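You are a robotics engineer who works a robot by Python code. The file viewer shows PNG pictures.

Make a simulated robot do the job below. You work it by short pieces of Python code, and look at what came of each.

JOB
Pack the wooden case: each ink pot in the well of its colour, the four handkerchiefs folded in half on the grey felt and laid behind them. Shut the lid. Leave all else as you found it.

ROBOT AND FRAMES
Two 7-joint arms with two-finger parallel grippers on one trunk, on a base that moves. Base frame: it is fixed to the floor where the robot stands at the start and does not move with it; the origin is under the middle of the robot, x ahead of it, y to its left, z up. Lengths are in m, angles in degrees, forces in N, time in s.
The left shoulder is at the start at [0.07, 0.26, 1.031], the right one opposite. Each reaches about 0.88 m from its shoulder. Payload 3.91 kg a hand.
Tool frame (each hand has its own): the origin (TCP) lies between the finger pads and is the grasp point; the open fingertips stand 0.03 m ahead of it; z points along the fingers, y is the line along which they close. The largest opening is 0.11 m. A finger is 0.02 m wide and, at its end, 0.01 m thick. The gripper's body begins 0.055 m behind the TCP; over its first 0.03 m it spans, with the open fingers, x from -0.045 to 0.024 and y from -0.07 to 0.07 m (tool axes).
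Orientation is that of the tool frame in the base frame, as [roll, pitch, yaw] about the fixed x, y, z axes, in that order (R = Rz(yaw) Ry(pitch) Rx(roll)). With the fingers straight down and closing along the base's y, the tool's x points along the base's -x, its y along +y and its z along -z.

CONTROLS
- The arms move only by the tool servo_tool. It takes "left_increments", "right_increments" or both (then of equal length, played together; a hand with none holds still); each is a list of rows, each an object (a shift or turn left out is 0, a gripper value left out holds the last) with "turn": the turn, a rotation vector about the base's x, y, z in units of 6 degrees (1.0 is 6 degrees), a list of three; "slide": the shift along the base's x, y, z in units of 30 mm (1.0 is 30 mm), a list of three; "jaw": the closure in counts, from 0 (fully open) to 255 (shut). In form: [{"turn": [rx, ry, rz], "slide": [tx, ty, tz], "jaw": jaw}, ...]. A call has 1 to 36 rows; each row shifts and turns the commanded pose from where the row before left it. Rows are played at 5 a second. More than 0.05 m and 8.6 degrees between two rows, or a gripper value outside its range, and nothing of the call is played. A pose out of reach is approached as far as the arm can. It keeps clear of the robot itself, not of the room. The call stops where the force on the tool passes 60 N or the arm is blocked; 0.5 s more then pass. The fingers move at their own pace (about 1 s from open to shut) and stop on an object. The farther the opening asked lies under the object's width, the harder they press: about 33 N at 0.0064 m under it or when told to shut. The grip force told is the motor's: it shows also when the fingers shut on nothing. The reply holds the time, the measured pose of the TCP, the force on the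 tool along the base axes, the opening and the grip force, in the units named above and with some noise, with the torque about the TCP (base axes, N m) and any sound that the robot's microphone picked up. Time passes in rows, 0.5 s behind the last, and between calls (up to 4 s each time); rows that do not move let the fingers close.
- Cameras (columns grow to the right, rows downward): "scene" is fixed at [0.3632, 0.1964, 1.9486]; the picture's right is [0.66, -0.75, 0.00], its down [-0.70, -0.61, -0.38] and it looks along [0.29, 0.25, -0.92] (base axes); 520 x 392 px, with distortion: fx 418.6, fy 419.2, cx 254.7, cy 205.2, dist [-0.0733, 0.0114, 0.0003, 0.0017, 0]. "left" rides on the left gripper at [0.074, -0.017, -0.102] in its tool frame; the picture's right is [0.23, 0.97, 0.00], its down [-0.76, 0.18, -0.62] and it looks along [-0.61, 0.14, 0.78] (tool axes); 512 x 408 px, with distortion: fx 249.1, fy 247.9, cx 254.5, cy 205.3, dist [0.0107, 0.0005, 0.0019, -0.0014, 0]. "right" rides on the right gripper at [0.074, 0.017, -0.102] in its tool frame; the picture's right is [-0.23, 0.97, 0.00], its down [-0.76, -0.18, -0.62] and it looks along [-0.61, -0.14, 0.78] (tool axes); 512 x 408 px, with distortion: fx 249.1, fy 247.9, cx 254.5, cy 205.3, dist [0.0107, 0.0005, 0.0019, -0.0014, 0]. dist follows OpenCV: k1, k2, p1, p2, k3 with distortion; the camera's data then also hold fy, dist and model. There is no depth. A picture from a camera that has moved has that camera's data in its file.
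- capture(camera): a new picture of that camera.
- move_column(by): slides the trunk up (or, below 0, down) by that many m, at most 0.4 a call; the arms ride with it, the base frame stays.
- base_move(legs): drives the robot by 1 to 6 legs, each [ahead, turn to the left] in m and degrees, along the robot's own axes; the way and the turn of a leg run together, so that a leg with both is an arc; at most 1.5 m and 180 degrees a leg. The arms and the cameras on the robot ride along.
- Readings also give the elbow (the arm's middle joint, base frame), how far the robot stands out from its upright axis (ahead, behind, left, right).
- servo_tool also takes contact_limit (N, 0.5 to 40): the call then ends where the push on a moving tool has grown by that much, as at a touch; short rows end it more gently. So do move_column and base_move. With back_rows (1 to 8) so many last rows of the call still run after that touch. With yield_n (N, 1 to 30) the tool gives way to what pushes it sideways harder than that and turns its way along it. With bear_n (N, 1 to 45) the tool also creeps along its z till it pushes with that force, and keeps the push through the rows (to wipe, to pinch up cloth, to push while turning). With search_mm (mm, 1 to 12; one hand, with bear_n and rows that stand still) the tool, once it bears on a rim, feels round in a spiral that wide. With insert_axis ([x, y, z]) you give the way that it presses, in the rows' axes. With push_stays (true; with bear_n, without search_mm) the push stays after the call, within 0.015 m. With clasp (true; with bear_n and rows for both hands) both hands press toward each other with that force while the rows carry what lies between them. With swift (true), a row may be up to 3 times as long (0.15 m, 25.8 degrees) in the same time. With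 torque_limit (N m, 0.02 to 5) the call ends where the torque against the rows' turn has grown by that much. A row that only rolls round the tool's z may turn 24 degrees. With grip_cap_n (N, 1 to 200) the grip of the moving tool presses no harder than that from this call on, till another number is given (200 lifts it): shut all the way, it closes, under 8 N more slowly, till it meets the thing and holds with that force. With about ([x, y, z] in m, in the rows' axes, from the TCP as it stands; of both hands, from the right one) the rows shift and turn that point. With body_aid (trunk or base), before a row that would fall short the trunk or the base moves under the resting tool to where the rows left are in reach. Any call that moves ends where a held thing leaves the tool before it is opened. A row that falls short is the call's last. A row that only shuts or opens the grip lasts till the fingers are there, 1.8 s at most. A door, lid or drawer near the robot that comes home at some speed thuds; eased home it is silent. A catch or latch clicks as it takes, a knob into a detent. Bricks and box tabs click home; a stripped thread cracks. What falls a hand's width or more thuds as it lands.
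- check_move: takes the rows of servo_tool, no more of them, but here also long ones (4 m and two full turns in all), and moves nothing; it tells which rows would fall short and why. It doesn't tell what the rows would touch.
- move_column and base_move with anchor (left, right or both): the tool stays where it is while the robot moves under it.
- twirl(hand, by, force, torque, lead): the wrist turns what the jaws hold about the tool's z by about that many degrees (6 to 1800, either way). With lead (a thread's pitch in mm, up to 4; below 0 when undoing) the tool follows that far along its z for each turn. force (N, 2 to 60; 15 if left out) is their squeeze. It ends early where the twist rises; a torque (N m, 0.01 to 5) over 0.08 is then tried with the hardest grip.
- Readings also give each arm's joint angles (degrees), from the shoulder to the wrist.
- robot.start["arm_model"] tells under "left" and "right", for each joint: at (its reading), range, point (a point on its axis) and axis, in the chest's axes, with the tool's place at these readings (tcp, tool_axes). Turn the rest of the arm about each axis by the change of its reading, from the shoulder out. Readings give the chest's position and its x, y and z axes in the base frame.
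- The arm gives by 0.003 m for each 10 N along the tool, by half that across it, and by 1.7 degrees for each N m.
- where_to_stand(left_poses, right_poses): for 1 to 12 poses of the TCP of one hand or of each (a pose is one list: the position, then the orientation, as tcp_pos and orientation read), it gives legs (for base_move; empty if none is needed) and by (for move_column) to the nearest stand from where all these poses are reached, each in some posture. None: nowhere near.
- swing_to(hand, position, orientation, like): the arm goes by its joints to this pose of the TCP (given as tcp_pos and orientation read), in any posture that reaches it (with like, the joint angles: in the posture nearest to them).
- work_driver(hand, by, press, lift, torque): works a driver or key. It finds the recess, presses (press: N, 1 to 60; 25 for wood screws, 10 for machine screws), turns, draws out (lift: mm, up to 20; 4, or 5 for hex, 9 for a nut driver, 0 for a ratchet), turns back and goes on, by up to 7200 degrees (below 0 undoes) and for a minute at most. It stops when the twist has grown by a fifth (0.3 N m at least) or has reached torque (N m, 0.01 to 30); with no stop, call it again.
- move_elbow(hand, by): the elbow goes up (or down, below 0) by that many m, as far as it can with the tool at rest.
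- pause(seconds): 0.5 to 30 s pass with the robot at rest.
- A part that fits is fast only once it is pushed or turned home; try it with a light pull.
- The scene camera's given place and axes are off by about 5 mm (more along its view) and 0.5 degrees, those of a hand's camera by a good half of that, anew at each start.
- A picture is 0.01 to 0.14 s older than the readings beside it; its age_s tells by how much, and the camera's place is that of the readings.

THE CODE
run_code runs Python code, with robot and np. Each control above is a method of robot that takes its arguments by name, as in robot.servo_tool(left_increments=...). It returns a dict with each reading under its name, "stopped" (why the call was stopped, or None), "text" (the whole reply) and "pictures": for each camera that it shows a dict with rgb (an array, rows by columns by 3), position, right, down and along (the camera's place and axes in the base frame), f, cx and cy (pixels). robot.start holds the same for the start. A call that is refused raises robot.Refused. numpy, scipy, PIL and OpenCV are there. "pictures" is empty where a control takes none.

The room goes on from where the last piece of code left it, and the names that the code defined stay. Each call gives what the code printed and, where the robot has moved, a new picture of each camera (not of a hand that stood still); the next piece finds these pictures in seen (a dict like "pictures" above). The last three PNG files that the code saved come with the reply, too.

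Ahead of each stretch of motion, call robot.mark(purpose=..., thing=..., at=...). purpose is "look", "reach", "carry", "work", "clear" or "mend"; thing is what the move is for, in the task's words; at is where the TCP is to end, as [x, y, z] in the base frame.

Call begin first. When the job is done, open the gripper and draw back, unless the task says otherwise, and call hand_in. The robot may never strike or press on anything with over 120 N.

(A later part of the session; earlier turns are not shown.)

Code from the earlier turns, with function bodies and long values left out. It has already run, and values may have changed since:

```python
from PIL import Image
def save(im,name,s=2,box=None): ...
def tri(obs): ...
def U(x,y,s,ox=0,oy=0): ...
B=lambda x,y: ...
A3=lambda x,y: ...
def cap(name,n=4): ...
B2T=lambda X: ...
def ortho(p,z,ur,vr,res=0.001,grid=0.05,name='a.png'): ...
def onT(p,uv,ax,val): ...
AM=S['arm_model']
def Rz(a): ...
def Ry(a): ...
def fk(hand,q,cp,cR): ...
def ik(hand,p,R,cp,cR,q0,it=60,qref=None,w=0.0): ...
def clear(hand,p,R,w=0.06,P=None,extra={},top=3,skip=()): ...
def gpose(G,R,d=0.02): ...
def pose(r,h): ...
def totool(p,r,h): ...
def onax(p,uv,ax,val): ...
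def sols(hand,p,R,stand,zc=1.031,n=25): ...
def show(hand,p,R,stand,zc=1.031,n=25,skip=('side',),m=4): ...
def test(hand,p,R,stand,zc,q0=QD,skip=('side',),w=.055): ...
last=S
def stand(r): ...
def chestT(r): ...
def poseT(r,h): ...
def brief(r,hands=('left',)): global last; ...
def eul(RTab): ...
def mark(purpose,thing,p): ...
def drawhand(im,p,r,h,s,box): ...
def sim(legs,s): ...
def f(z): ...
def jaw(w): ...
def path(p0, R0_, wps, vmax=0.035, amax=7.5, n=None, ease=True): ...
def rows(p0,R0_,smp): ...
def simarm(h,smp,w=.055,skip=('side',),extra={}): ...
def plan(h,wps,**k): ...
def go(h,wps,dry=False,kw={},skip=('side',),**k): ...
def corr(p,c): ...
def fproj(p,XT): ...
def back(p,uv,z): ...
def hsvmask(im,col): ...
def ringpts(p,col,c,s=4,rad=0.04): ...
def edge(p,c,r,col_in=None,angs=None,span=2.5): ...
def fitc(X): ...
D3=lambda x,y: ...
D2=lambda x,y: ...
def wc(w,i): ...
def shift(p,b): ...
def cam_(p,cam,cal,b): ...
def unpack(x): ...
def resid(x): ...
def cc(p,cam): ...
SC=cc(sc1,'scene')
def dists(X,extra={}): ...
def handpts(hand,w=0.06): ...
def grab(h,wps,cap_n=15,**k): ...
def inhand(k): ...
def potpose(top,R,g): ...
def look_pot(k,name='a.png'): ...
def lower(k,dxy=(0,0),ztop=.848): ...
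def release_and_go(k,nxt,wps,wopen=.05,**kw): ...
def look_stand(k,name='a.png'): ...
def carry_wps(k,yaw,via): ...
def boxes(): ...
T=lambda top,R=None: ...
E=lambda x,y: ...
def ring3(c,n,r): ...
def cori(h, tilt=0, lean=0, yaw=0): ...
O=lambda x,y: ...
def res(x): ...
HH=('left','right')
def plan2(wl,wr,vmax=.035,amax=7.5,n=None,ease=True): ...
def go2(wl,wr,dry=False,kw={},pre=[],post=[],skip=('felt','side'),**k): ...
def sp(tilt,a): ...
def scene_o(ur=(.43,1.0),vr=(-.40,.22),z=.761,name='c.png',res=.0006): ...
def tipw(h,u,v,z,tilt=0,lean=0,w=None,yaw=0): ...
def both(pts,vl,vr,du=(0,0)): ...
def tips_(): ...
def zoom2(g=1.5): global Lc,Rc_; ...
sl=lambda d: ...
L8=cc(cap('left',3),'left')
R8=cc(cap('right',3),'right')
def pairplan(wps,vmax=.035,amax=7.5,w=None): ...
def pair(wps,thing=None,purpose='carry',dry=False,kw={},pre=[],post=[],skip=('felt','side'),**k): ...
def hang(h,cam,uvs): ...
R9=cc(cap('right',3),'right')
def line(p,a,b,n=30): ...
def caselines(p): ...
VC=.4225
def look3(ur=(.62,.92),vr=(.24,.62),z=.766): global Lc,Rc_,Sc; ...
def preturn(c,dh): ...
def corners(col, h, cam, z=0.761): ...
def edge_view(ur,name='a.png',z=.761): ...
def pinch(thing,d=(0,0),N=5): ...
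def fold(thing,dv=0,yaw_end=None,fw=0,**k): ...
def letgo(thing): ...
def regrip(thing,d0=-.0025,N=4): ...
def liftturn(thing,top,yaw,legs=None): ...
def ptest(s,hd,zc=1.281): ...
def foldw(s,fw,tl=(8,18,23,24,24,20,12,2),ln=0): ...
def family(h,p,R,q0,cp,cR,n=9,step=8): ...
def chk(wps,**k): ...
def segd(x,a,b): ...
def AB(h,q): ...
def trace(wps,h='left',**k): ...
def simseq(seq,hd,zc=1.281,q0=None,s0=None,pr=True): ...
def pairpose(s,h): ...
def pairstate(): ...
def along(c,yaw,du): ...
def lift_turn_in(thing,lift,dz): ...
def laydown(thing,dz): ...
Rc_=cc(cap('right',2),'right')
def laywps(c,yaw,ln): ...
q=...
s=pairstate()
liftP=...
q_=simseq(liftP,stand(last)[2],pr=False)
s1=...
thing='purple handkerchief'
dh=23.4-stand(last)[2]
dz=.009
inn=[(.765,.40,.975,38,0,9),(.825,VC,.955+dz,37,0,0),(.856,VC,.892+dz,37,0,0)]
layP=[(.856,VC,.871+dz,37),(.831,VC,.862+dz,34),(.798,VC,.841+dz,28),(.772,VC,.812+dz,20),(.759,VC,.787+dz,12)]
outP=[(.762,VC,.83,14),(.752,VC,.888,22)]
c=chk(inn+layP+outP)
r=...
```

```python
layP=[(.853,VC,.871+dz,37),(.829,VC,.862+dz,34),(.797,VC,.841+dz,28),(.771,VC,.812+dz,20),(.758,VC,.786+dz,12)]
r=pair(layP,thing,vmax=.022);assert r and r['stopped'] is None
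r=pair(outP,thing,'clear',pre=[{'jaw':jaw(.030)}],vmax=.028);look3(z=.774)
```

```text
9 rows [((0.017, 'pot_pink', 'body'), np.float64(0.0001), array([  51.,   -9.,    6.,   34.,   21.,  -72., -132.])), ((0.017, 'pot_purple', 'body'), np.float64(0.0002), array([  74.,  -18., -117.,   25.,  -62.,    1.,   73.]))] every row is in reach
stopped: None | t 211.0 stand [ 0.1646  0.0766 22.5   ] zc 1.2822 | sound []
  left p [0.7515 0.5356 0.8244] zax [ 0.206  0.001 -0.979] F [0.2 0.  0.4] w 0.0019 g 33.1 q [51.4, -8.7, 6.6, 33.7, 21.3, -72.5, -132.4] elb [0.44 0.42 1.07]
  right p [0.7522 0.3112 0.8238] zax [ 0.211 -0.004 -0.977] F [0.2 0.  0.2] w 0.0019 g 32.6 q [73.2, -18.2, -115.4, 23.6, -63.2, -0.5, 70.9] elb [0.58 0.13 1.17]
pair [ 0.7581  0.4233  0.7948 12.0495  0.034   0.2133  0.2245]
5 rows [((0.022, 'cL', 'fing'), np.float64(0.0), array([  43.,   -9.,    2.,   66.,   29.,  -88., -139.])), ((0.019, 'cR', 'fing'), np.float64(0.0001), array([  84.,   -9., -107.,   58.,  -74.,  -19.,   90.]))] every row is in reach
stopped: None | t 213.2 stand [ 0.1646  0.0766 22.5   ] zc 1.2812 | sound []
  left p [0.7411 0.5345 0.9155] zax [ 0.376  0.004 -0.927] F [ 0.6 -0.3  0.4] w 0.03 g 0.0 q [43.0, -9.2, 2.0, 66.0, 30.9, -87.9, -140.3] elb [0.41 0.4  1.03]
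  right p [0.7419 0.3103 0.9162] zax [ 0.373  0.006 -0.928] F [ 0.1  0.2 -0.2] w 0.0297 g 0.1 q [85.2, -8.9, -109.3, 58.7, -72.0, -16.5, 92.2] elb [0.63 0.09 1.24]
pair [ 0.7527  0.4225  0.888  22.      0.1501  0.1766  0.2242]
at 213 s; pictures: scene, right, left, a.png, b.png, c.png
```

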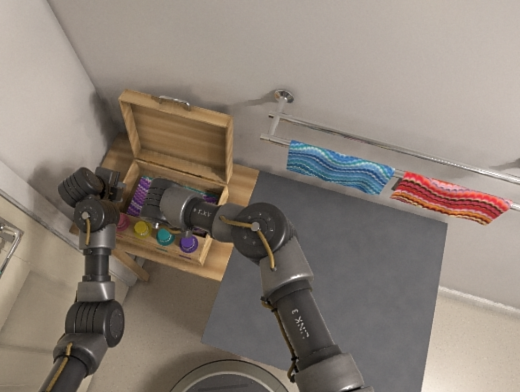

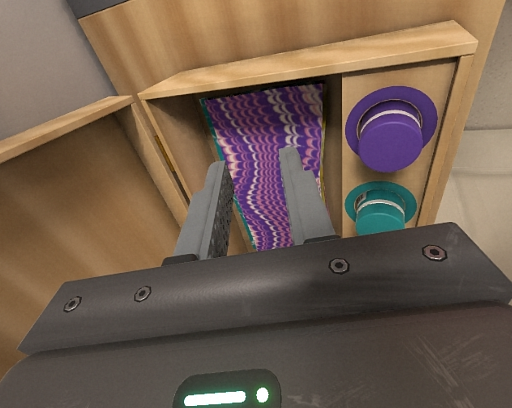

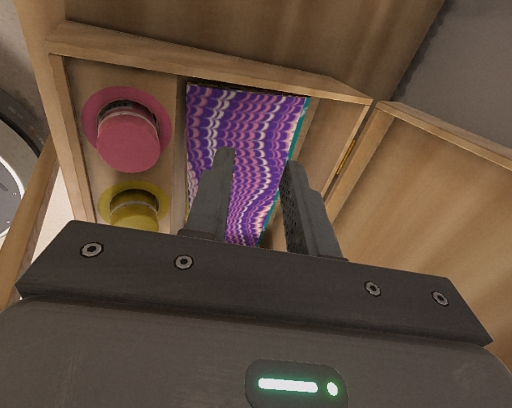

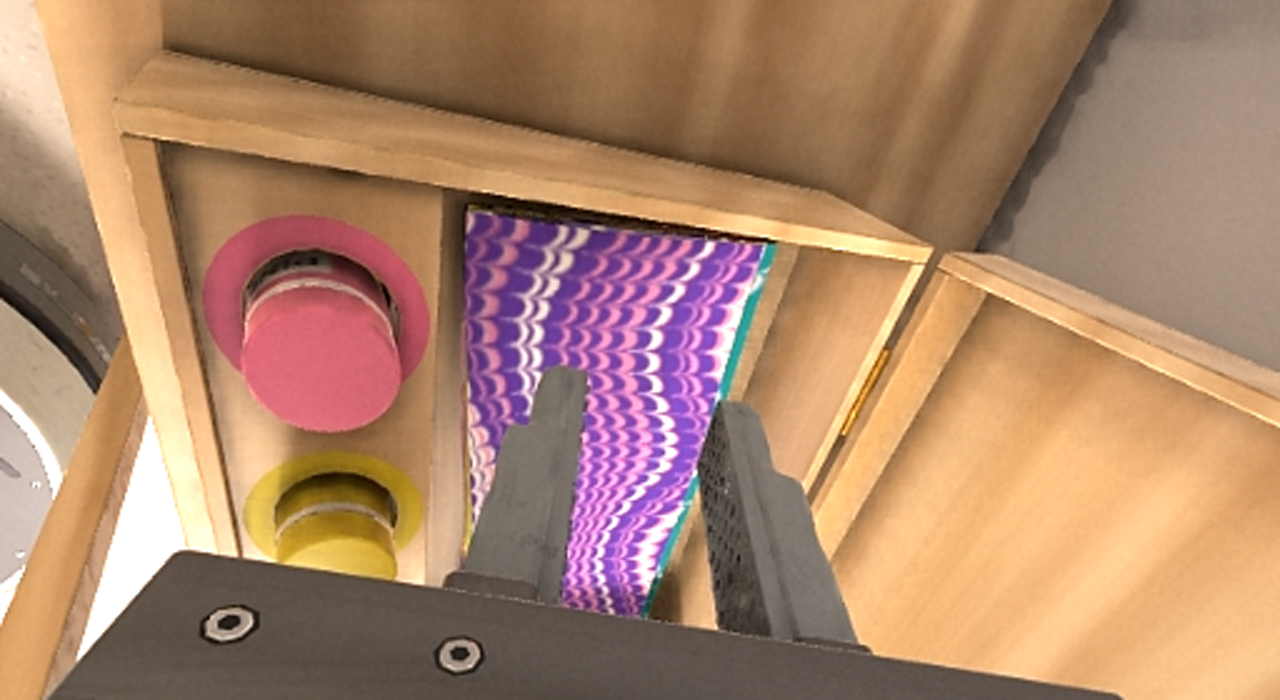

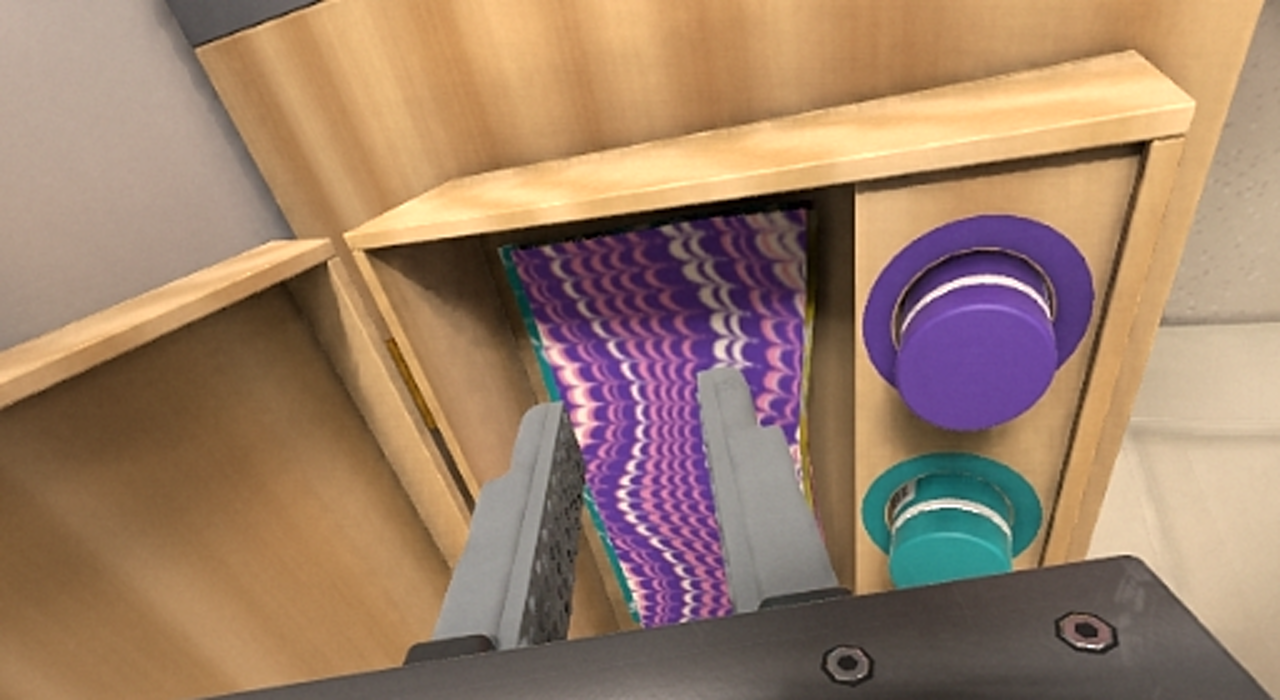

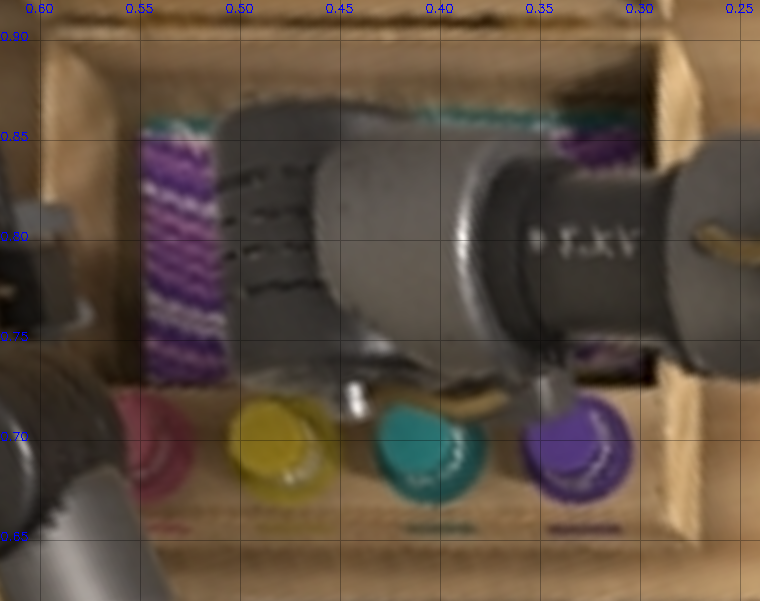

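```python
save(np.clip(L8['rgb']*1.4,0,255).astype(np.uint8),'a.png',6,(310,100,500,300))
save(np.clip(R8['rgb']*1.3,0,255).astype(np.uint8),'b.png',5,(0,0,220,250))
save(SC['rgb'],'c.png',12,(140,80,210,125))
```

```text
at 213 s; pictures: a.png, b.png, c.png
```

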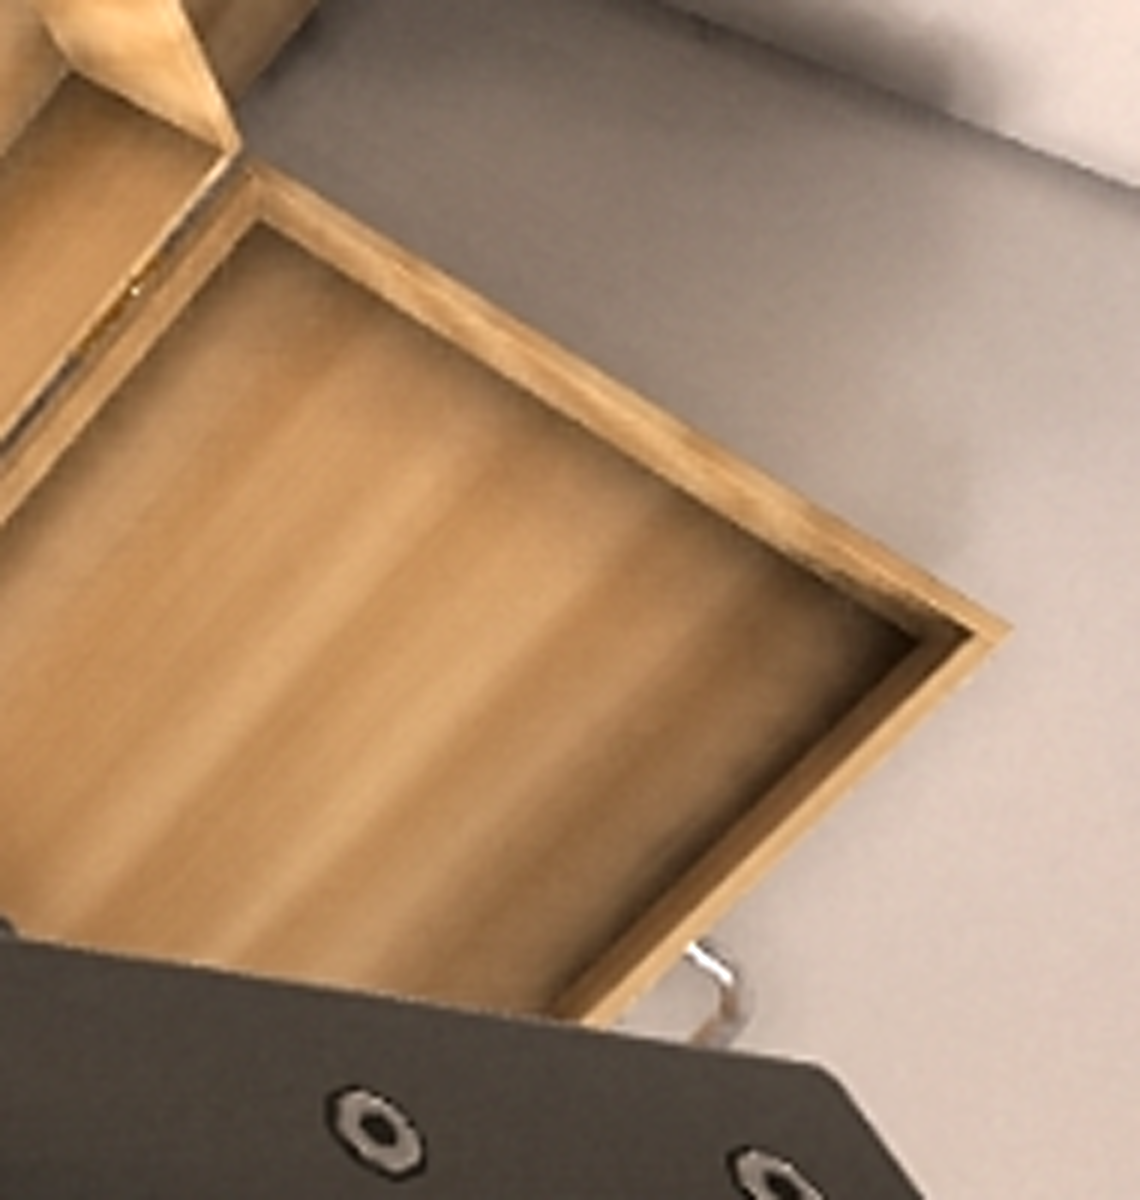

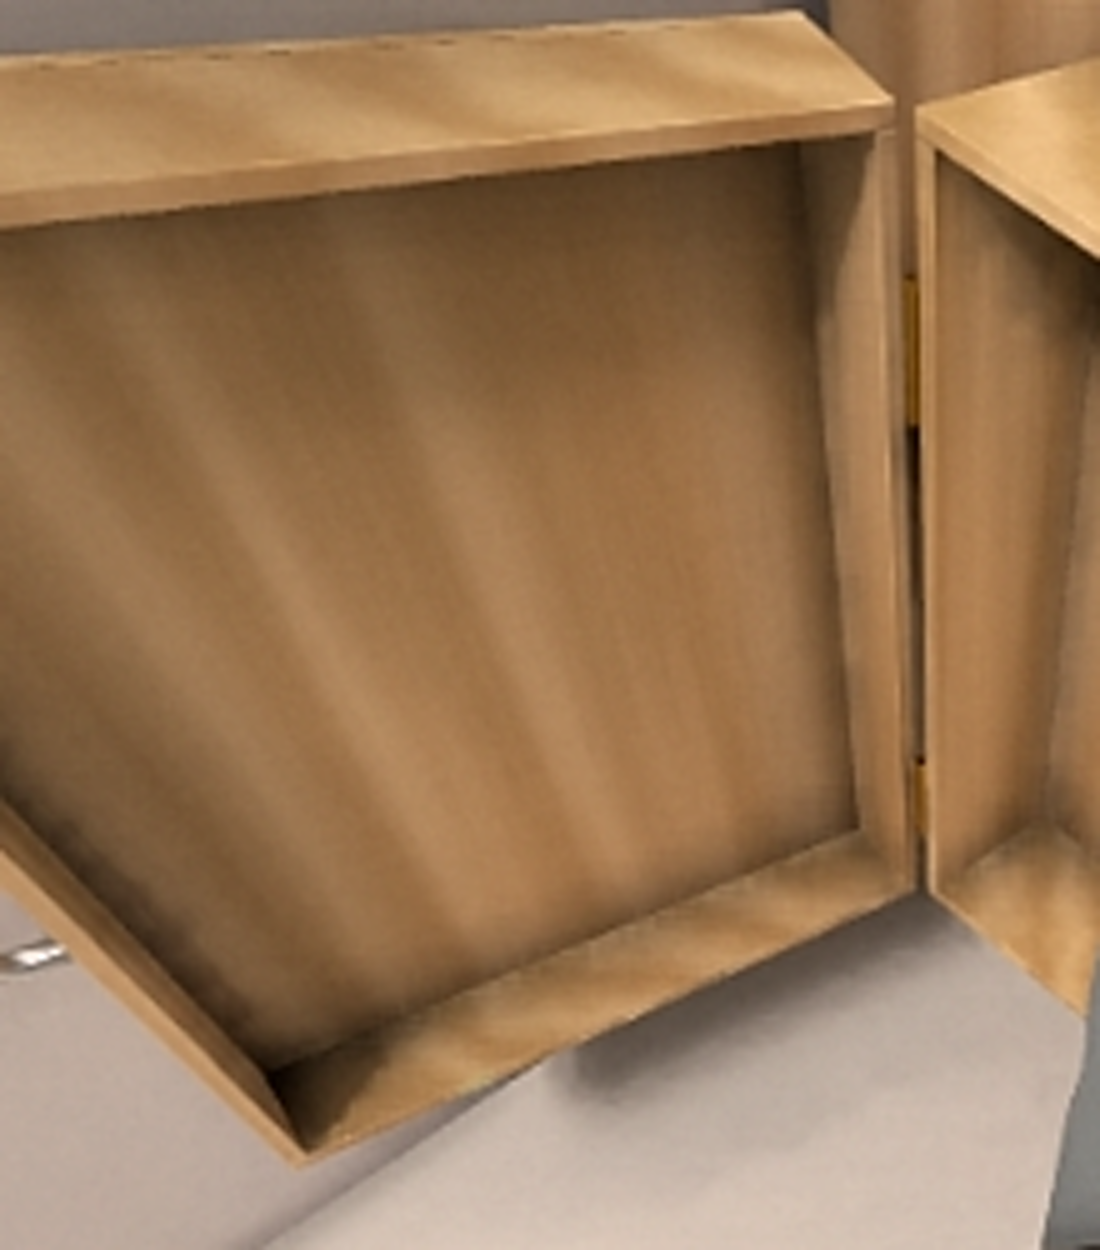

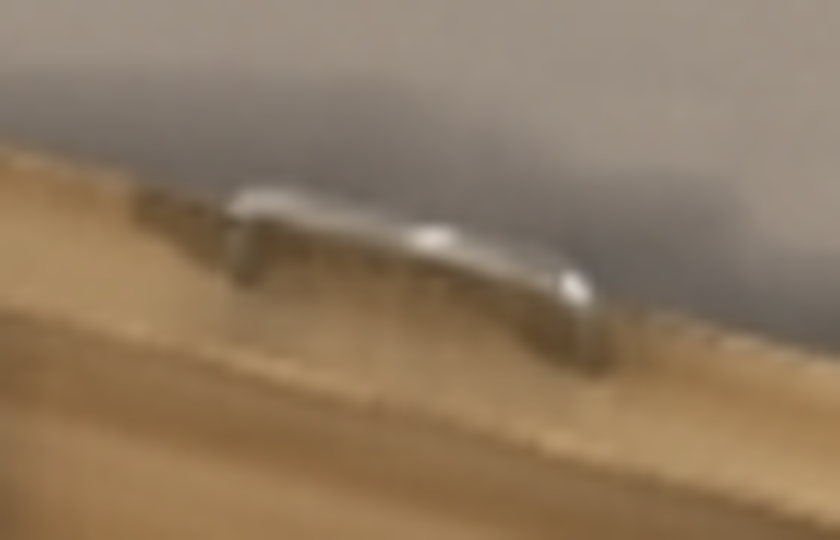

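```python
La=lambda x,y:U(x,y,6,310,100);Rb=lambda x,y:U(x,y,5);Sx=lambda x,y:U(x,y,12,140,80)
for n,o in {'lid top-left rim':[(L8,La(1015,627)),(R8,Rb(302,1167)),(SC,B(353,172))],
 'handle left bend':[(L8,La(738,990)),(SC,Sx(248,203))],
 'hinge L mid':[(L8,La(120,305)),(R8,Rb(922,795))],
 'lid bottom-left':[(L8,La(250,162)),(R8,Rb(915,893))],
 'lid bottom-right':[(R8,Rb(895,101)),(R9,A3(735,221))],
 'case back-right':[(R8,Rb(917,110)),(R9,A3(756,216))],
 'hinge R end':[(R8,Rb(912,277)),(R9,A3(778,380)),(Rc_,U(391,340,2.5))]}.items():
    X_,e=tri(o);print(n,B2T(X_),e)
print('bar',onT(SC,Sx(420,240),1,.424),onT(SC,Sx(243,275),1,.465),onT(SC,Sx(592,362),1,.383))
```

```text
lid top-left rim [0.9358 0.5715 1.0591] [0.0005, 0.0003, 0.0005]
handle left bend [0.961  0.4595 1.0759] [0.0006, 0.0006]
hinge L mid [0.8855 0.5116 0.8295] [0.0, 0.0]
lid bottom-left [0.8839 0.5678 0.8349] [0.0011, 0.0011]
lid bottom-right [0.8835 0.2715 0.8338] [0.0001, 0.0001]
case back-right [0.8782 0.2712 0.8324] [0.0002, 0.0002]
hinge R end [0.8853 0.3127 0.8285] [0.0003, 0.0005, 0.0003]
bar [0.9659 0.424  1.0708] [0.9577 0.465  1.0534] [0.9552 0.383  1.0583]
at 213 s; pictures: none, as the robot has not moved
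```

```python
HU,HZ=.885,.829;A0=102.4;VH=.4225
hb=np.array([.963,1.074])
def barpos(a,h0=None):
    h0=hb if h0 is None else h0;d=h0-[HU,HZ];t=np.radians(A0-a)
    return np.array([HU+d[0]*np.cos(t)-d[1]*np.sin(t),VH,HZ+d[0]*np.sin(t)+d[1]*np.cos(t)])
def th(a): return 27+(A0-a)/A0*36
def lidpose(a,dd=.0215):
    R=cori('left',th(a));return barpos(a)-dd*R[:,2],R
cp=np.array([*stand(last)[:2],1.281]);q=np.array(last['left_joint angles'])
for hd in (15,8,0): q,e=ik('left',*poseT(last,'left'),cp,Rz(hd),q)
print(np.round(q),e);cR=Rz(0)
p0,R0_=poseT(last,'left');pg,Rg=lidpose(A0);pre=pg-.05*Rg[:,2]
wp=[([.79,.475,1.04],cori('left',30)),([.87,.43,1.145],cori('left',29)),(pre,Rg),(pg,Rg)]
for p,R,_ in path(p0,R0_,wp):
    q,e=ik('left',p,R,cp,cR,q);P=fk('left',q,cp,cR)[0];print(np.round(p,3),np.round(q),round(e,4),AB('left',q)[0],clear('left',p,R,.02,P,top=2))
for a in np.linspace(A0,0,9):
    LIDA=a;p,R=lidpose(a);q,e=ik('left',p,R,cp,cR,q);P=fk('left',q,cp,cR)[0];print(round(a),np.round(p,3),np.round(q),round(e,4),AB('left',q),clear('left',p,R,.007,P,top=2))
LIDA=A0
```

```text
[  27.   10.   15.   93.   39. -103. -144.] 1.221266964740212e-06
[0.745 0.526 0.932] [  28.   11.   13.   95.   39. -105. -142.] 0.0 0.154 [(0.06, 'pot_pink', 'fing'), (0.073, 'arch', 'cam')]
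[0.754 0.513 0.959] [  29.   12.    9.   97.   40. -107. -139.] 0.0 0.15 [(0.087, 'arch', 'cam'), (0.087, 'pot_pink', 'fing')]
[0.764 0.501 0.985] [  31.   13.    6.   99.   40. -109. -136.] 0.0 0.147 [(0.101, 'arch', 'cam'), (0.107, 'lwall', 'cam')]
[0.775 0.489 1.01 ] [  33.   13.    4.  100.   39. -110. -133.] 0.0 0.144 [(0.115, 'arch', 'cam'), (0.118, 'lwall', 'cam')]
[0.787 0.477 1.035] [  36.   14.    2.  100.   39. -111. -130.] 0.0 0.142 [(0.119, 'lid', 'fing'), (0.129, 'arch', 'cam')]
[0.801 0.466 1.061] [  40.   14.   -0.   99.   37. -113. -127.] 0.0002 0.138 [(0.1, 'lid', 'fing'), (0.141, 'lwall', 'cam')]
[0.816 0.455 1.092] [  45.    4.   15.   98.    0. -113. -106.] 0.0013 0.122 [(0.087, 'lid', 'fing'), (0.152, 'lwall', 'cam')]
[0.833 0.444 1.12 ] [  49.    5.   13.   94.    0. -113. -104.] 0.0056 0.12 [(0.081, 'lid', 'fing'), (0.14, 'bwall', 'fing')]
[0.853 0.435 1.139] [  53.    5.   11.   89.    0. -113. -102.] 0.0031 0.119 [(0.079, 'lid', 'fing'), (0.12, 'bwall', 'fing')]
[0.875 0.429 1.145] [  56.    5.    9.   83.    0. -111. -101.] 0.0 0.119 [(0.072, 'lid', 'fing'), (0.098, 'bwall', 'fing')]
[0.908 0.424 1.142] [  60.    5.    8.   73.    0. -106.  -99.] 0.0 0.123 [(0.054, 'lid', 'fing'), (0.065, 'bwall', 'fing')]
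[0.934 0.422 1.136] [  64.    5.    7.   63.    0. -100.  -99.] 0.0 0.127 [(0.039, 'bwall', 'fing'), (0.039, 'lid', 'fing')]
[0.949 0.422 1.11 ] [ 64.   5.   7.  57.   0. -95. -99.] 0.0 0.131 [(0.015, 'lid', 'fing'), (0.024, 'bwall', 'fing')]
[0.953 0.422 1.093] [ 63.   5.   7.  56.   0. -92. -99.] 0.0 0.134 [(-0.0, 'lid', 'fing'), (0.02, 'bwall', 'fing')]
102 [0.953 0.422 1.093] [ 63.   5.   7.  56.   0. -92. -99.] 0.0 (np.float64(0.134), 0.134, [0.42, 0.3, -0.14]) [(0.004, 'lid', 'fing'), (0.026, 'bwall', 'fing')]
90 [0.896 0.422 1.104] [  53.    4.   10.   80.   -0. -102. -100.] 0.0 (np.float64(0.127), 0.127, [0.39, 0.29, -0.2]) [(0.005, 'lid', 'fing'), (0.082, 'bwall', 'fing')]
77 [0.837 0.422 1.101] [  44.    2.   13.   98.   -0. -107. -103.] 0.0 (np.float64(0.124), 0.124, [0.36, 0.28, -0.25]) [(0.006, 'lid', 'fing'), (0.14, 'bwall', 'fing')]
64 [0.78  0.422 1.086] [  36.   -2.   17.  113.   -0. -108. -107.] 0.0001 (np.float64(0.127), 0.127, [0.31, 0.26, -0.29]) [(0.007, 'lid', 'fing'), (0.169, 'pot_purple', 'upper')]
51 [0.728 0.422 1.059] [  27.   -7.   22.  125.    2. -105. -115.] 0.0 (np.float64(0.136), 0.136, [0.27, 0.22, -0.32]) [(0.009, 'lid', 'fing'), (0.146, 'dhandle', 'cam')]
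38 [0.683 0.422 1.02 ] [  20.  -17.   30.  132.    9.  -98. -133.] 0.0 (np.float64(0.154), 0.154, [0.22, 0.16, -0.34]) [(0.01, 'lid', 'fing'), (0.117, 'dhandle', 'cam')]
26 [0.647 0.422 0.974] [  15.  -21.   27.  134.   47.  -92. -170.] 0.0071 (np.float64(0.175), 0.175, [0.19, 0.14, -0.34]) [(0.008, 'lid', 'fing'), (0.095, 'pot_teal', 'fing')]
13 [0.622 0.422 0.92 ] [   9.  -21.   23.  134.   51.  -88. -170.] 0.0502 (np.float64(0.177), 0.177, [0.15, 0.14, -0.35]) [(0.007, 'lid', 'fing'), (0.05, 'pot_teal', 'fing')]
0 [0.61  0.422 0.862] [   5.  -21.   21.  132.   53.  -84. -170.] 0.0964 (np.float64(0.179), 0.179, [0.13, 0.13, -0.35]) [(0.005, 'lid', 'fing'), (0.021, 'cF', 'fing')]
at 213 s; pictures: none, as the robot has not moved
```

```python
s=cc(cap('scene',4),'scene')
save(s['rgb'],'a.png',2)
l=cap('left',2);r_=cap('right',2)
Image.fromarray(np.hstack([l['rgb'],r_['rgb']])).resize((2048,816)).save('b.png')
ortho(s,.83,(.55,1.05),(.15,.70),.0006,name='c.png')
print(hb,HU,HZ,A0,VH,LIDA)
print(AM['left']['range'])
print(last['text'])
```

```text
[0.963 1.074] 0.885 0.829 102.4 0.4225 102.4
[[-66.0, 170.0], [-23.0, 147.0], [-147.0, 147.0], [2.0, 144.0], [-84.0, 84.0], [-115.0, 115.0], [-172.0, 172.0]]
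time_s: 213.2
left_tcp_pos: [0.4638, 0.7873, 0.9155]
left_orientation: [157.9, -0.1, 114.0]
left_contact_force: [0.7, 0.0, 0.4]
left_ft_torque: [-0.02, 0.1, 0.03]
left_width: 0.03
left_finger_force: 0.0
left_joint angles: [43.0, -9.2, 2.0, 66.0, 30.9, -87.9, -140.3]
left_elbow: [0.213, 0.527, 1.029]
right_tcp_pos: [0.5546, 0.5823, 0.9162]
right_orientation: [-158.1, 0.3, -66.2]
right_contact_force: [0.0, 0.2, -0.2]
right_ft_torque: [-0.02, 0.01, 0.0]
right_width: 0.0297
right_finger_force: 0.1
right_joint angles: [85.2, -8.9, -109.3, 58.7, -72.0, -16.5, 92.2]
right_elbow: [0.546, 0.335, 1.24]
left joints allow a turn about the tool's z of: [220.0, -130.0]
right joints allow a turn about the tool's z of: [90.0, -280.0]
trunk travel left (down, up): [-0.792, 0.148]
robot x, y, heading: [0.1199, 0.1363, 46.2]
stands out: [0.75, 0.28, 0.33, 0.32]
chest position: [0.1197, 0.1371, 1.2812]
chest axes: [[0.6878, 0.7259, -0.0003], [-0.7259, 0.6878, -0.0002], [0.0, 0.0004, 1.0]]
stops so far: 1
at 213 s; pictures: a.png, c.png
```

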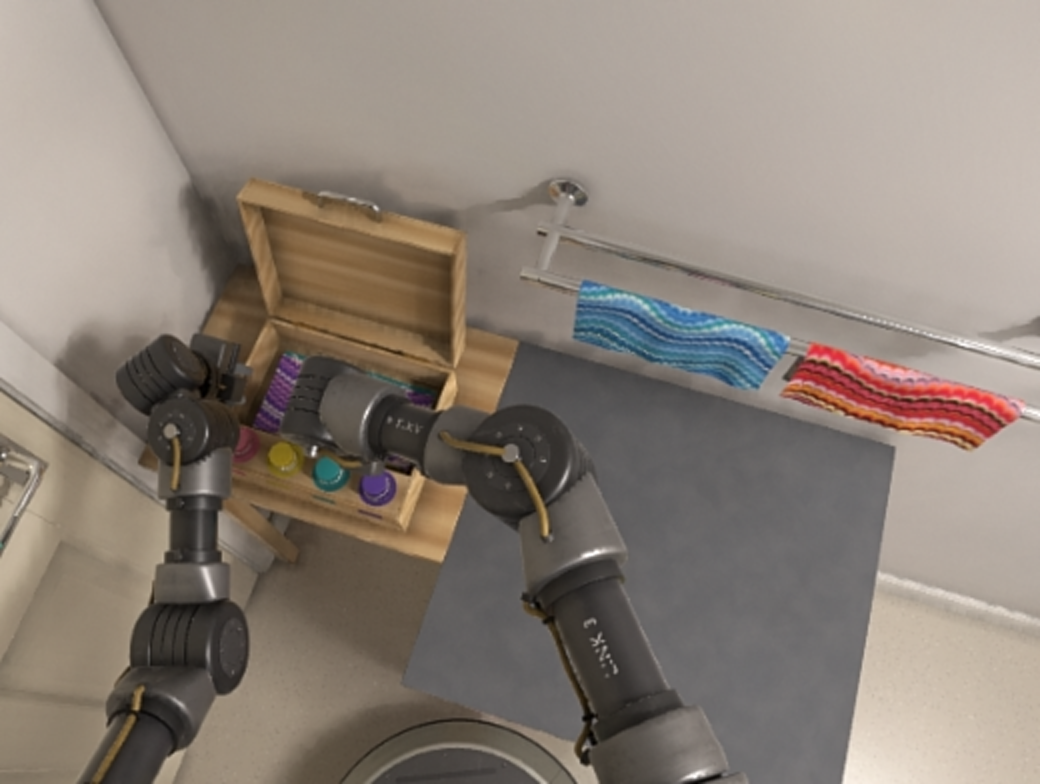

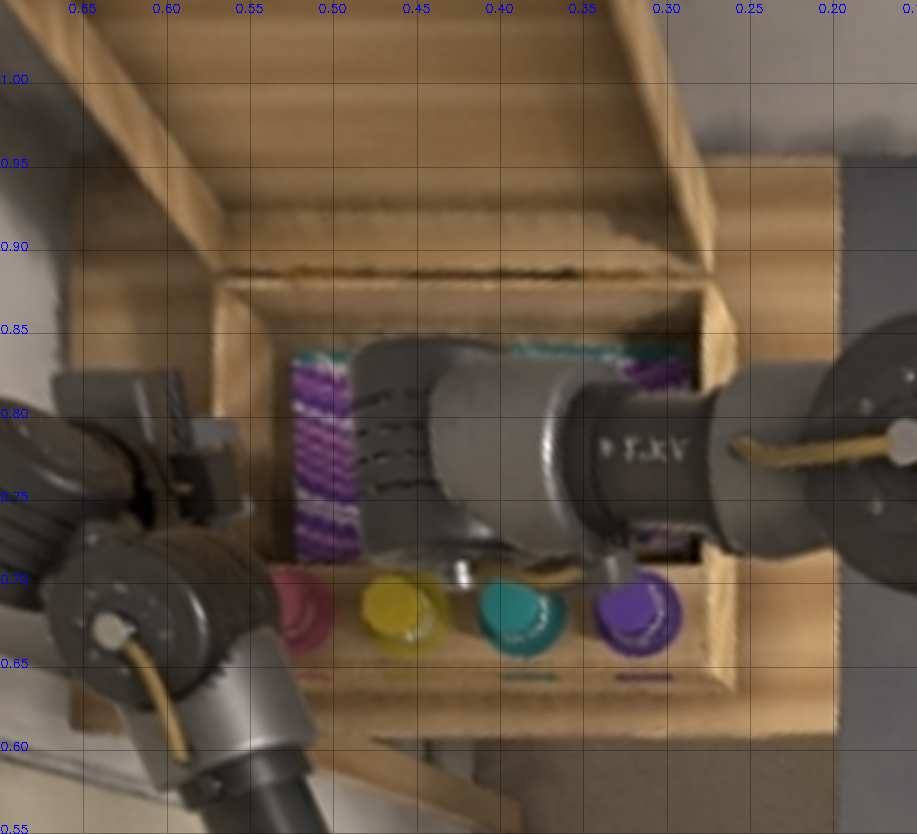

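View b.png

```text
The path b.png is not an absolute path, it should start with `/`. Maybe you meant /b.png?
```

```python
save(l['rgb'],'a.png',2);save(r_['rgb'],'b.png',2)
import os;print(os.getcwd())
```

```text
/workdir/runs/start0
at 213 s; pictures: a.png, b.png
```

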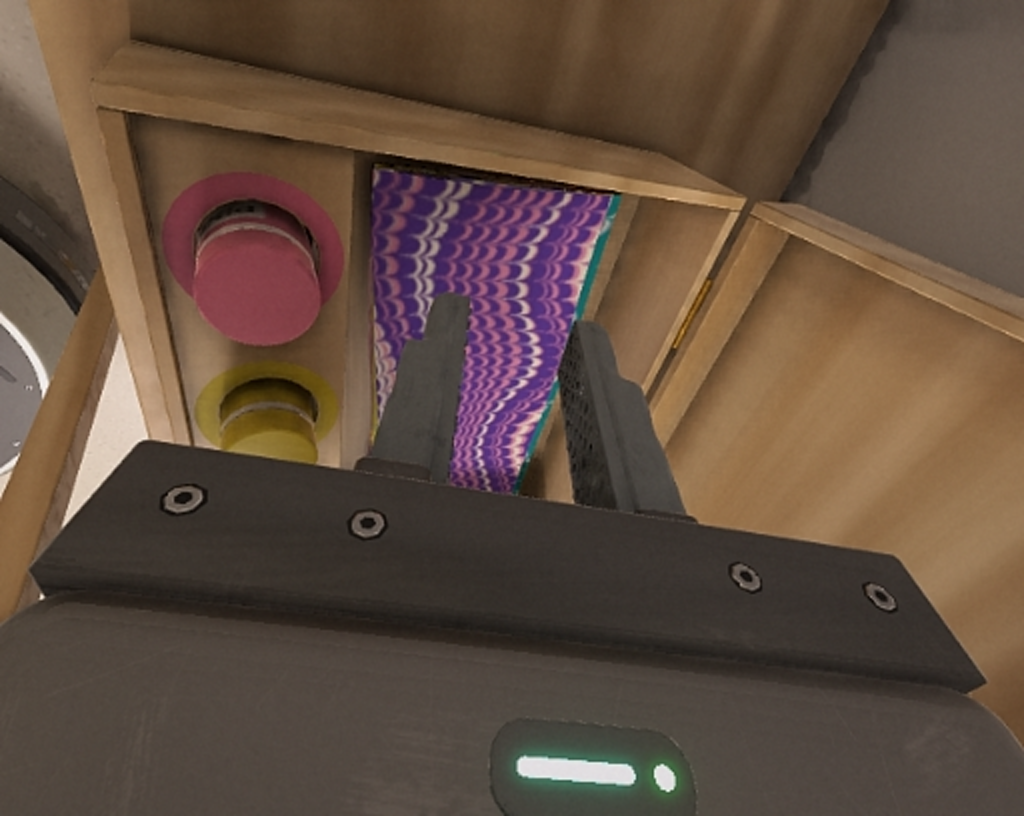

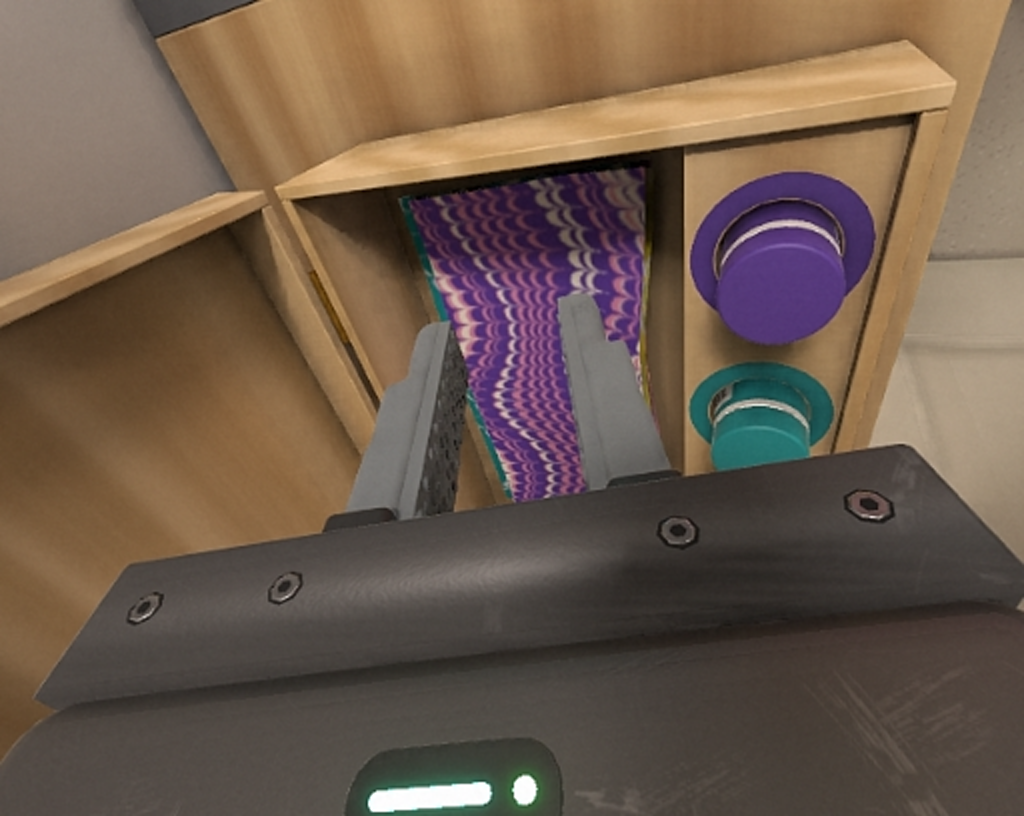

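```python
rg=np.array(AM['left']['range'])
cp0,cR0=chestT(last);st=stand(last)
def chest_at(H,dz=0):
    Q=Rz(H-st[2]);c=np.array([st[0],st[1],0]);return c+Q@(cp0-c)+[0,0,dz],Q@cR0
def mk(t0,t1,l0,l1):
    def lp(a,dd=.0215):
        f=(A0-a)/A0;R=cori('left',t0+(t1-t0)*f)
        R=R@Ry(l0+(l1-l0)*f)
        return barpos(a)-dd*R[:,2],R
    return lp
def simlid(H,t0,t1,l0=0,l1=0,dz=0,verbose=False):
    global LIDA
    lp=mk(t0,t1,l0,l1)
    q=np.array(last['left_joint angles']);p0,R0_=poseT(last,'left');out=[];
    def rec(tag,p,R,cp,cR,a,w=.02):
        nonlocal q
        global LIDA
        q,e=ik('left',p,R,cp,cR,q);P=fk('left',q,cp,cR)[0]
        LIDA=a
        c=clear('left',p,R,w,P,skip=('side','lid') if tag!='app' else ('side',),top=1)[0]
        m=np.minimum(q-rg[:,0],rg[:,1]-q);ab=AB('left',q)
        out.append((tag,e,m.min(),int(m.argmin())+1,ab[0],ab[2][1],c,np.round(q)))
    for h in np.linspace(st[2],H,6): rec('turn',p0,R0_,*chest_at(h),A0)
    cp,cR=chest_at(H,dz)
    pg,Rg=lp(A0)
    for p,R,w in path(p0,R0_,[((.79,.475,1.04),cori('left',t0+3)),((.87,.43,1.135),cori('left',t0+3)@Ry(l0)),(pg-.03*Rg[:,2],Rg)]): rec('app',p,R,cp,cR,A0)
    for a in np.linspace(A0,0,18): rec('a%.0f'%a,*lp(a),cp,cR,a)
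    LIDA=A0
    if verbose:
        for o in out: print(o[0],round(o[1],4),round(o[2]),o[3],o[4],o[5],o[6],o[7])
    return round(max(o[1] for o in out),4),min((round(o[2]),o[3],o[0]) for o in out),min(o[4] for o in out),min(o[6] for o in out),out[-1][7]
for H in (8,0,-6):
  for t0,t1 in ((35,35),(35,45),(35,55)):
    for l0,l1 in ((0,0),(0,20),(0,-20)):
        print(H,t0,t1,l0,l1,simlid(H,t0,t1,l0,l1))
```

```text
8 35 35 0 0 (np.float64(0.0002), (2, 6, 'a48'), np.float64(0.132), (0.019, 'pot_teal', 'fing'), array([   6.,  -10.,    3.,  117.,   53.,  -87., -157.]))
8 35 35 0 20 (np.float64(0.0002), (2, 6, 'a48'), np.float64(0.098), (0.018, 'dhandle', 'upper'), array([ 30.,  40., -72., 117.,  36., -92., -57.]))
8 35 35 0 -20 (np.float64(0.009), (2, 2, 'a0'), np.float64(0.131), (0.02, 'lid', 'fing'), array([  20.,  -21.,   37.,  111.,   33., -107., -170.]))
8 35 45 0 0 (np.float64(0.027), (2, 2, 'a0'), np.float64(0.139), (0.02, 'lid', 'fing'), array([   8.,  -21.,   15.,  120.,   50.,  -83., -170.]))
8 35 45 0 20 (np.float64(0.0001), (7, 6, 'a54'), np.float64(0.085), (-0.024, 'dhandle', 'upper'), array([  53.,   45., -104.,  118.,   14.,  -87.,   -9.]))
8 35 45 0 -20 (np.float64(0.0439), (2, 2, 'a0'), np.float64(0.145), (0.02, 'lid', 'fing'), array([  19.,  -21.,   34.,  114.,   35., -107., -170.]))
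8 35 55 0 0 (np.float64(0.0652), (2, 2, 'a0'), np.float64(0.146), (0.02, 'lid', 'fing'), array([   7.,  -21.,   12.,  124.,   52.,  -82., -170.]))
8 35 55 0 20 (np.float64(0.0002), (12, 6, 'a60'), np.float64(0.085), (-0.017, 'dhandle', 'upper'), array([  75.,   34., -134.,  117.,  -13.,  -91.,   45.]))
8 35 55 0 -20 (np.float64(0.0832), (2, 2, 'a0'), np.float64(0.148), (0.019, 'cF', 'fing'), array([  17.,  -21.,   31.,  118.,   38., -106., -170.]))
0 35 35 0 0 (np.float64(0.0072), (2, 2, 'a0'), np.float64(0.121), (0.019, 'pot_teal', 'fing'), array([   6.,  -21.,   32.,  124.,   16.,  -89., -144.]))
0 35 35 0 20 (np.float64(0.0023), (2, 6, 'a42'), np.float64(0.079), (0.019, 'pot_teal', 'fing'), array([  6.,  37., -27., 123., -24., -92., -25.]))
0 35 35 0 -20 (np.float64(0.0251), (2, 2, 'a0'), np.float64(0.128), (0.02, 'lid', 'fing'), array([  22.,  -21.,   53.,  116.,   25., -111., -170.]))
0 35 45 0 0 (np.float64(0.0279), (2, 2, 'a0'), np.float64(0.134), (0.02, 'lid', 'fing'), array([   7.,  -21.,   26.,  126.,   47.,  -86., -170.]))
0 35 45 0 20 (np.float64(0.0002), (4, 6, 'a60'), np.float64(0.081), (-0.033, 'dhandle', 'upper'), array([ 41.,  53., -82., 123., -27., -90.,  22.]))
0 35 45 0 -20 (np.float64(0.0444), (2, 2, 'a0'), np.float64(0.133), (0.02, 'lid', 'fing'), array([  22.,  -21.,   52.,  118.,   26., -111., -170.]))
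0 35 55 0 0 (np.float64(0.0677), (2, 5, 'a0'), np.float64(0.139), (0.02, 'lid', 'fing'), array([   2.,   -1.,   -2.,  131.,   82.,  -85., -170.]))
0 35 55 0 20 (np.float64(0.0001), (7, 6, 'app'), np.float64(0.083), (-0.024, 'dhandle', 'upper'), array([ 46.,  47., -88., 121., -67., -99.,  68.]))
0 35 55 0 -20 (np.float64(0.0844), (2, 2, 'a0'), np.float64(0.141), (0.019, 'cF', 'fing'), array([  21.,  -21.,   47.,  122.,   30., -110., -170.]))
-6 35 35 0 0 (np.float64(0.0167), (2, 2, 'a0'), np.float64(0.121), (0.019, 'pot_teal', 'fing'), array([   7.,  -21.,   39.,  127.,   27.,  -91., -156.]))
-6 35 35 0 20 (np.float64(0.0105), (2, 6, 'a42'), np.float64(0.078), (0.019, 'pot_teal', 'fing'), array([ -4.,  36., -14., 127., -32., -92., -20.]))
-6 35 35 0 -20 (np.float64(0.0351), (2, 2, 'a0'), np.float64(0.127), (0.02, 'lid', 'fing'), array([  28.,  -21.,   69.,  119.,   14., -113., -170.]))
-6 35 45 0 0 (np.float64(0.0306), (2, 2, 'a0'), np.float64(0.125), (0.02, 'lid', 'fing'), array([   8.,  -21.,   35.,  129.,   45.,  -89., -170.]))
-6 35 45 0 20 (np.float64(0.0002), (2, 6, 'a60'), np.float64(0.079), (-0.038, 'dhandle', 'upper'), array([ 23.,  56., -59., 126., -48., -92.,  34.]))
-6 35 45 0 -20 (np.float64(0.0331), (2, 2, 'a12'), np.float64(0.132), (0.02, 'lid', 'fing'), array([  69.,   -9.,  142.,  118.,  -57., -113., -170.]))
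-6 35 55 0 0 (np.float64(0.0677), (2, 5, 'a0'), np.float64(0.136), (0.02, 'lid', 'fing'), array([  -2.,   -0.,    5.,  134.,   82.,  -86., -170.]))
-6 35 55 0 20 (np.float64(0.0002), (2, 5, 'a0'), np.float64(0.082), (-0.036, 'dhandle', 'upper'), array([  24.,   50.,  -61.,  123.,  -82., -103.,   71.]))
-6 35 55 0 -20 (np.float64(0.0697), (2, 2, 'a12'), np.float64(0.137), (0.019, 'cF', 'fing'), array([  69.,   -6.,  145.,  113.,  -61., -113., -170.]))
at 213 s; pictures: none, as the robot has not moved
```

```python
print(simlid(8,35,35,verbose=True))
P,A,t,R=fk('left',[6,-10,3,117,53,-87,-157],*chest_at(8));print(np.round(P,3));print(np.round(A,2))
```

```text
turn 0.0 14 2 0.165 0.2 (0.044, 'pot_pink', 'fing') [  43.   -9.    2.   66.   31.  -88. -140.]
turn 0.0 16 2 0.164 0.22 (0.044, 'pot_pink', 'fing') [  41.   -7.    3.   70.   32.  -90. -141.]
turn 0.0 19 2 0.163 0.24 (0.044, 'pot_pink', 'fing') [  39.   -4.    4.   74.   33.  -93. -141.]
turn 0.0 20 6 0.161 0.25 (0.044, 'pot_pink', 'fing') [  37.   -1.    5.   78.   34.  -95. -141.]
turn 0.0 18 6 0.16 0.27 (0.044, 'pot_pink', 'fing') [  35.    1.    6.   82.   35.  -97. -141.]
turn 0.0 17 6 0.159 0.29 (0.044, 'pot_pink', 'fing') [  33.    4.    8.   85.   36.  -98. -142.]
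app 0.0 16 6 0.158 0.29 (0.059, 'pot_pink', 'fing') [  33.    4.    7.   87.   36.  -99. -141.]
app 0.0 15 6 0.156 0.28 (0.084, 'arch', 'cam') [  34.    3.    5.   91.   37. -100. -140.]
app 0.0 14 6 0.155 0.28 (0.097, 'arch', 'cam') [  35.    3.    4.   93.   37. -101. -138.]
app 0.0 15 6 0.155 0.27 (0.109, 'arch', 'cam') [  36.    2.    3.   95.   38. -100. -137.]
app 0.0 15 6 0.155 0.27 (0.122, 'arch', 'cam') [  38.    1.    2.   96.   38. -100. -136.]
app 0.0 15 6 0.154 0.27 (0.105, 'lid', 'fing') [  40.    1.   -0.   95.   38. -100. -134.]
app 0.0 13 6 0.15 0.27 (0.09, 'lid', 'fing') [  44.    2.   -3.   93.   39. -102. -131.]
app 0.0 12 6 0.148 0.27 (0.081, 'lid', 'fing') [  49.    2.   -6.   90.   38. -103. -129.]
app 0.0 13 6 0.148 0.26 (0.077, 'lid', 'fing') [  53.    1.   -7.   85.   38. -102. -128.]
app 0.0 16 6 0.15 0.25 (0.071, 'lid', 'fing') [  56.   -1.   -6.   80.   37.  -99. -128.]
app 0.0 19 2 0.154 0.23 (0.055, 'lid', 'fing') [  59.   -4.   -3.   71.   36.  -95. -128.]
app 0.0001 17 2 0.159 0.22 (0.031, 'lid', 'fing') [  64.   -6.    1.   60.   34.  -88. -129.]
app 0.0 16 2 0.161 0.22 (0.02, 'lid', 'fing') [  66.   -7.    4.   54.   32.  -84. -128.]
a102 0.0001 15 2 0.165 0.21 (0.021, 'bwall', 'fing') [  67.   -8.    8.   46.   29.  -76. -127.]
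a96 0.0002 16 2 0.162 0.21 (0.047, 'bwall', 'fing') [  63.   -7.    3.   57.   34.  -84. -130.]
a90 0.0001 18 2 0.158 0.22 (0.074, 'bwall', 'fing') [  59.   -5.   -2.   67.   38.  -91. -131.]
a84 0.0 18 6 0.153 0.24 (0.101, 'bwall', 'fing') [  55.   -2.   -7.   76.   41.  -97. -130.]
a78 0.0 12 6 0.148 0.26 (0.128, 'bwall', 'fing') [  52.    1.  -11.   84.   43. -103. -129.]
a72 0.0 8 6 0.143 0.28 (0.154, 'bwall', 'fing') [  48.    4.  -14.   91.   44. -107. -127.]
a66 0.0 5 6 0.139 0.3 (0.153, 'dhandle', 'upper') [  45.    7.  -16.   98.   45. -110. -125.]
a60 0.0 3 6 0.136 0.31 (0.14, 'dhandle', 'upper') [  42.    9.  -18.  103.   45. -112. -123.]
a54 0.0001 2 6 0.133 0.32 (0.134, 'dhandle', 'upper') [  38.   11.  -18.  109.   43. -113. -120.]
a48 0.0 2 6 0.132 0.32 (0.134, 'dhandle', 'upper') [  33.   11.  -17.  114.   41. -113. -118.]
a42 0.0 3 6 0.132 0.33 (0.131, 'dhandle', 'upper') [  29.   12.  -17.  117.   41. -112. -118.]
a36 0.0 4 6 0.134 0.33 (0.124, 'dhandle', 'cam') [  25.   13.  -17.  120.   42. -111. -118.]
a30 0.0 7 6 0.137 0.33 (0.11, 'pot_teal', 'fing') [  21.   13.  -16.  122.   43. -108. -119.]
a24 0.0 10 6 0.141 0.33 (0.089, 'pot_teal', 'fing') [  17.   12.  -15.  123.   44. -105. -122.]
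a18 0.0 14 6 0.147 0.32 (0.069, 'pot_teal', 'fing') [  13.   10.  -14.  123.   46. -101. -126.]
a12 0.0001 18 6 0.155 0.3 (0.053, 'pot_teal', 'fing') [   9.    6.  -11.  122.   49.  -97. -133.]
a6 0.0002 22 6 0.164 0.26 (0.036, 'pot_teal', 'fing') [   7.    0.   -6.  120.   52.  -93. -143.]
a0 0.0 13 2 0.173 0.2 (0.019, 'pot_teal', 'fing') [   6.  -10.    3.  117.   53.  -87. -157.]
(np.float64(0.0002), (2, 6, 'a48'), np.float64(0.132), (0.019, 'pot_teal', 'fing'), array([   6.,  -10.,    3.,  117.,   53.,  -87., -157.]))
[[0.207 0.273 1.281]
 [0.196 0.345 1.281]
 [0.211 0.327 1.17 ]
 [0.275 0.291 0.914]
 [0.48  0.347 1.011]
 [0.507 0.418 1.024]
 [0.539 0.418 0.979]]
[[ 0.15 -0.99  0.  ]
 [ 0.98  0.14  0.1 ]
 [-0.13  0.16  0.98]
 [ 0.18 -0.97  0.18]
 [-0.56  0.05  0.83]
 [ 0.75 -0.39  0.53]
 [-0.57  0.    0.82]]
at 213 s; pictures: none, as the robot has not moved
```

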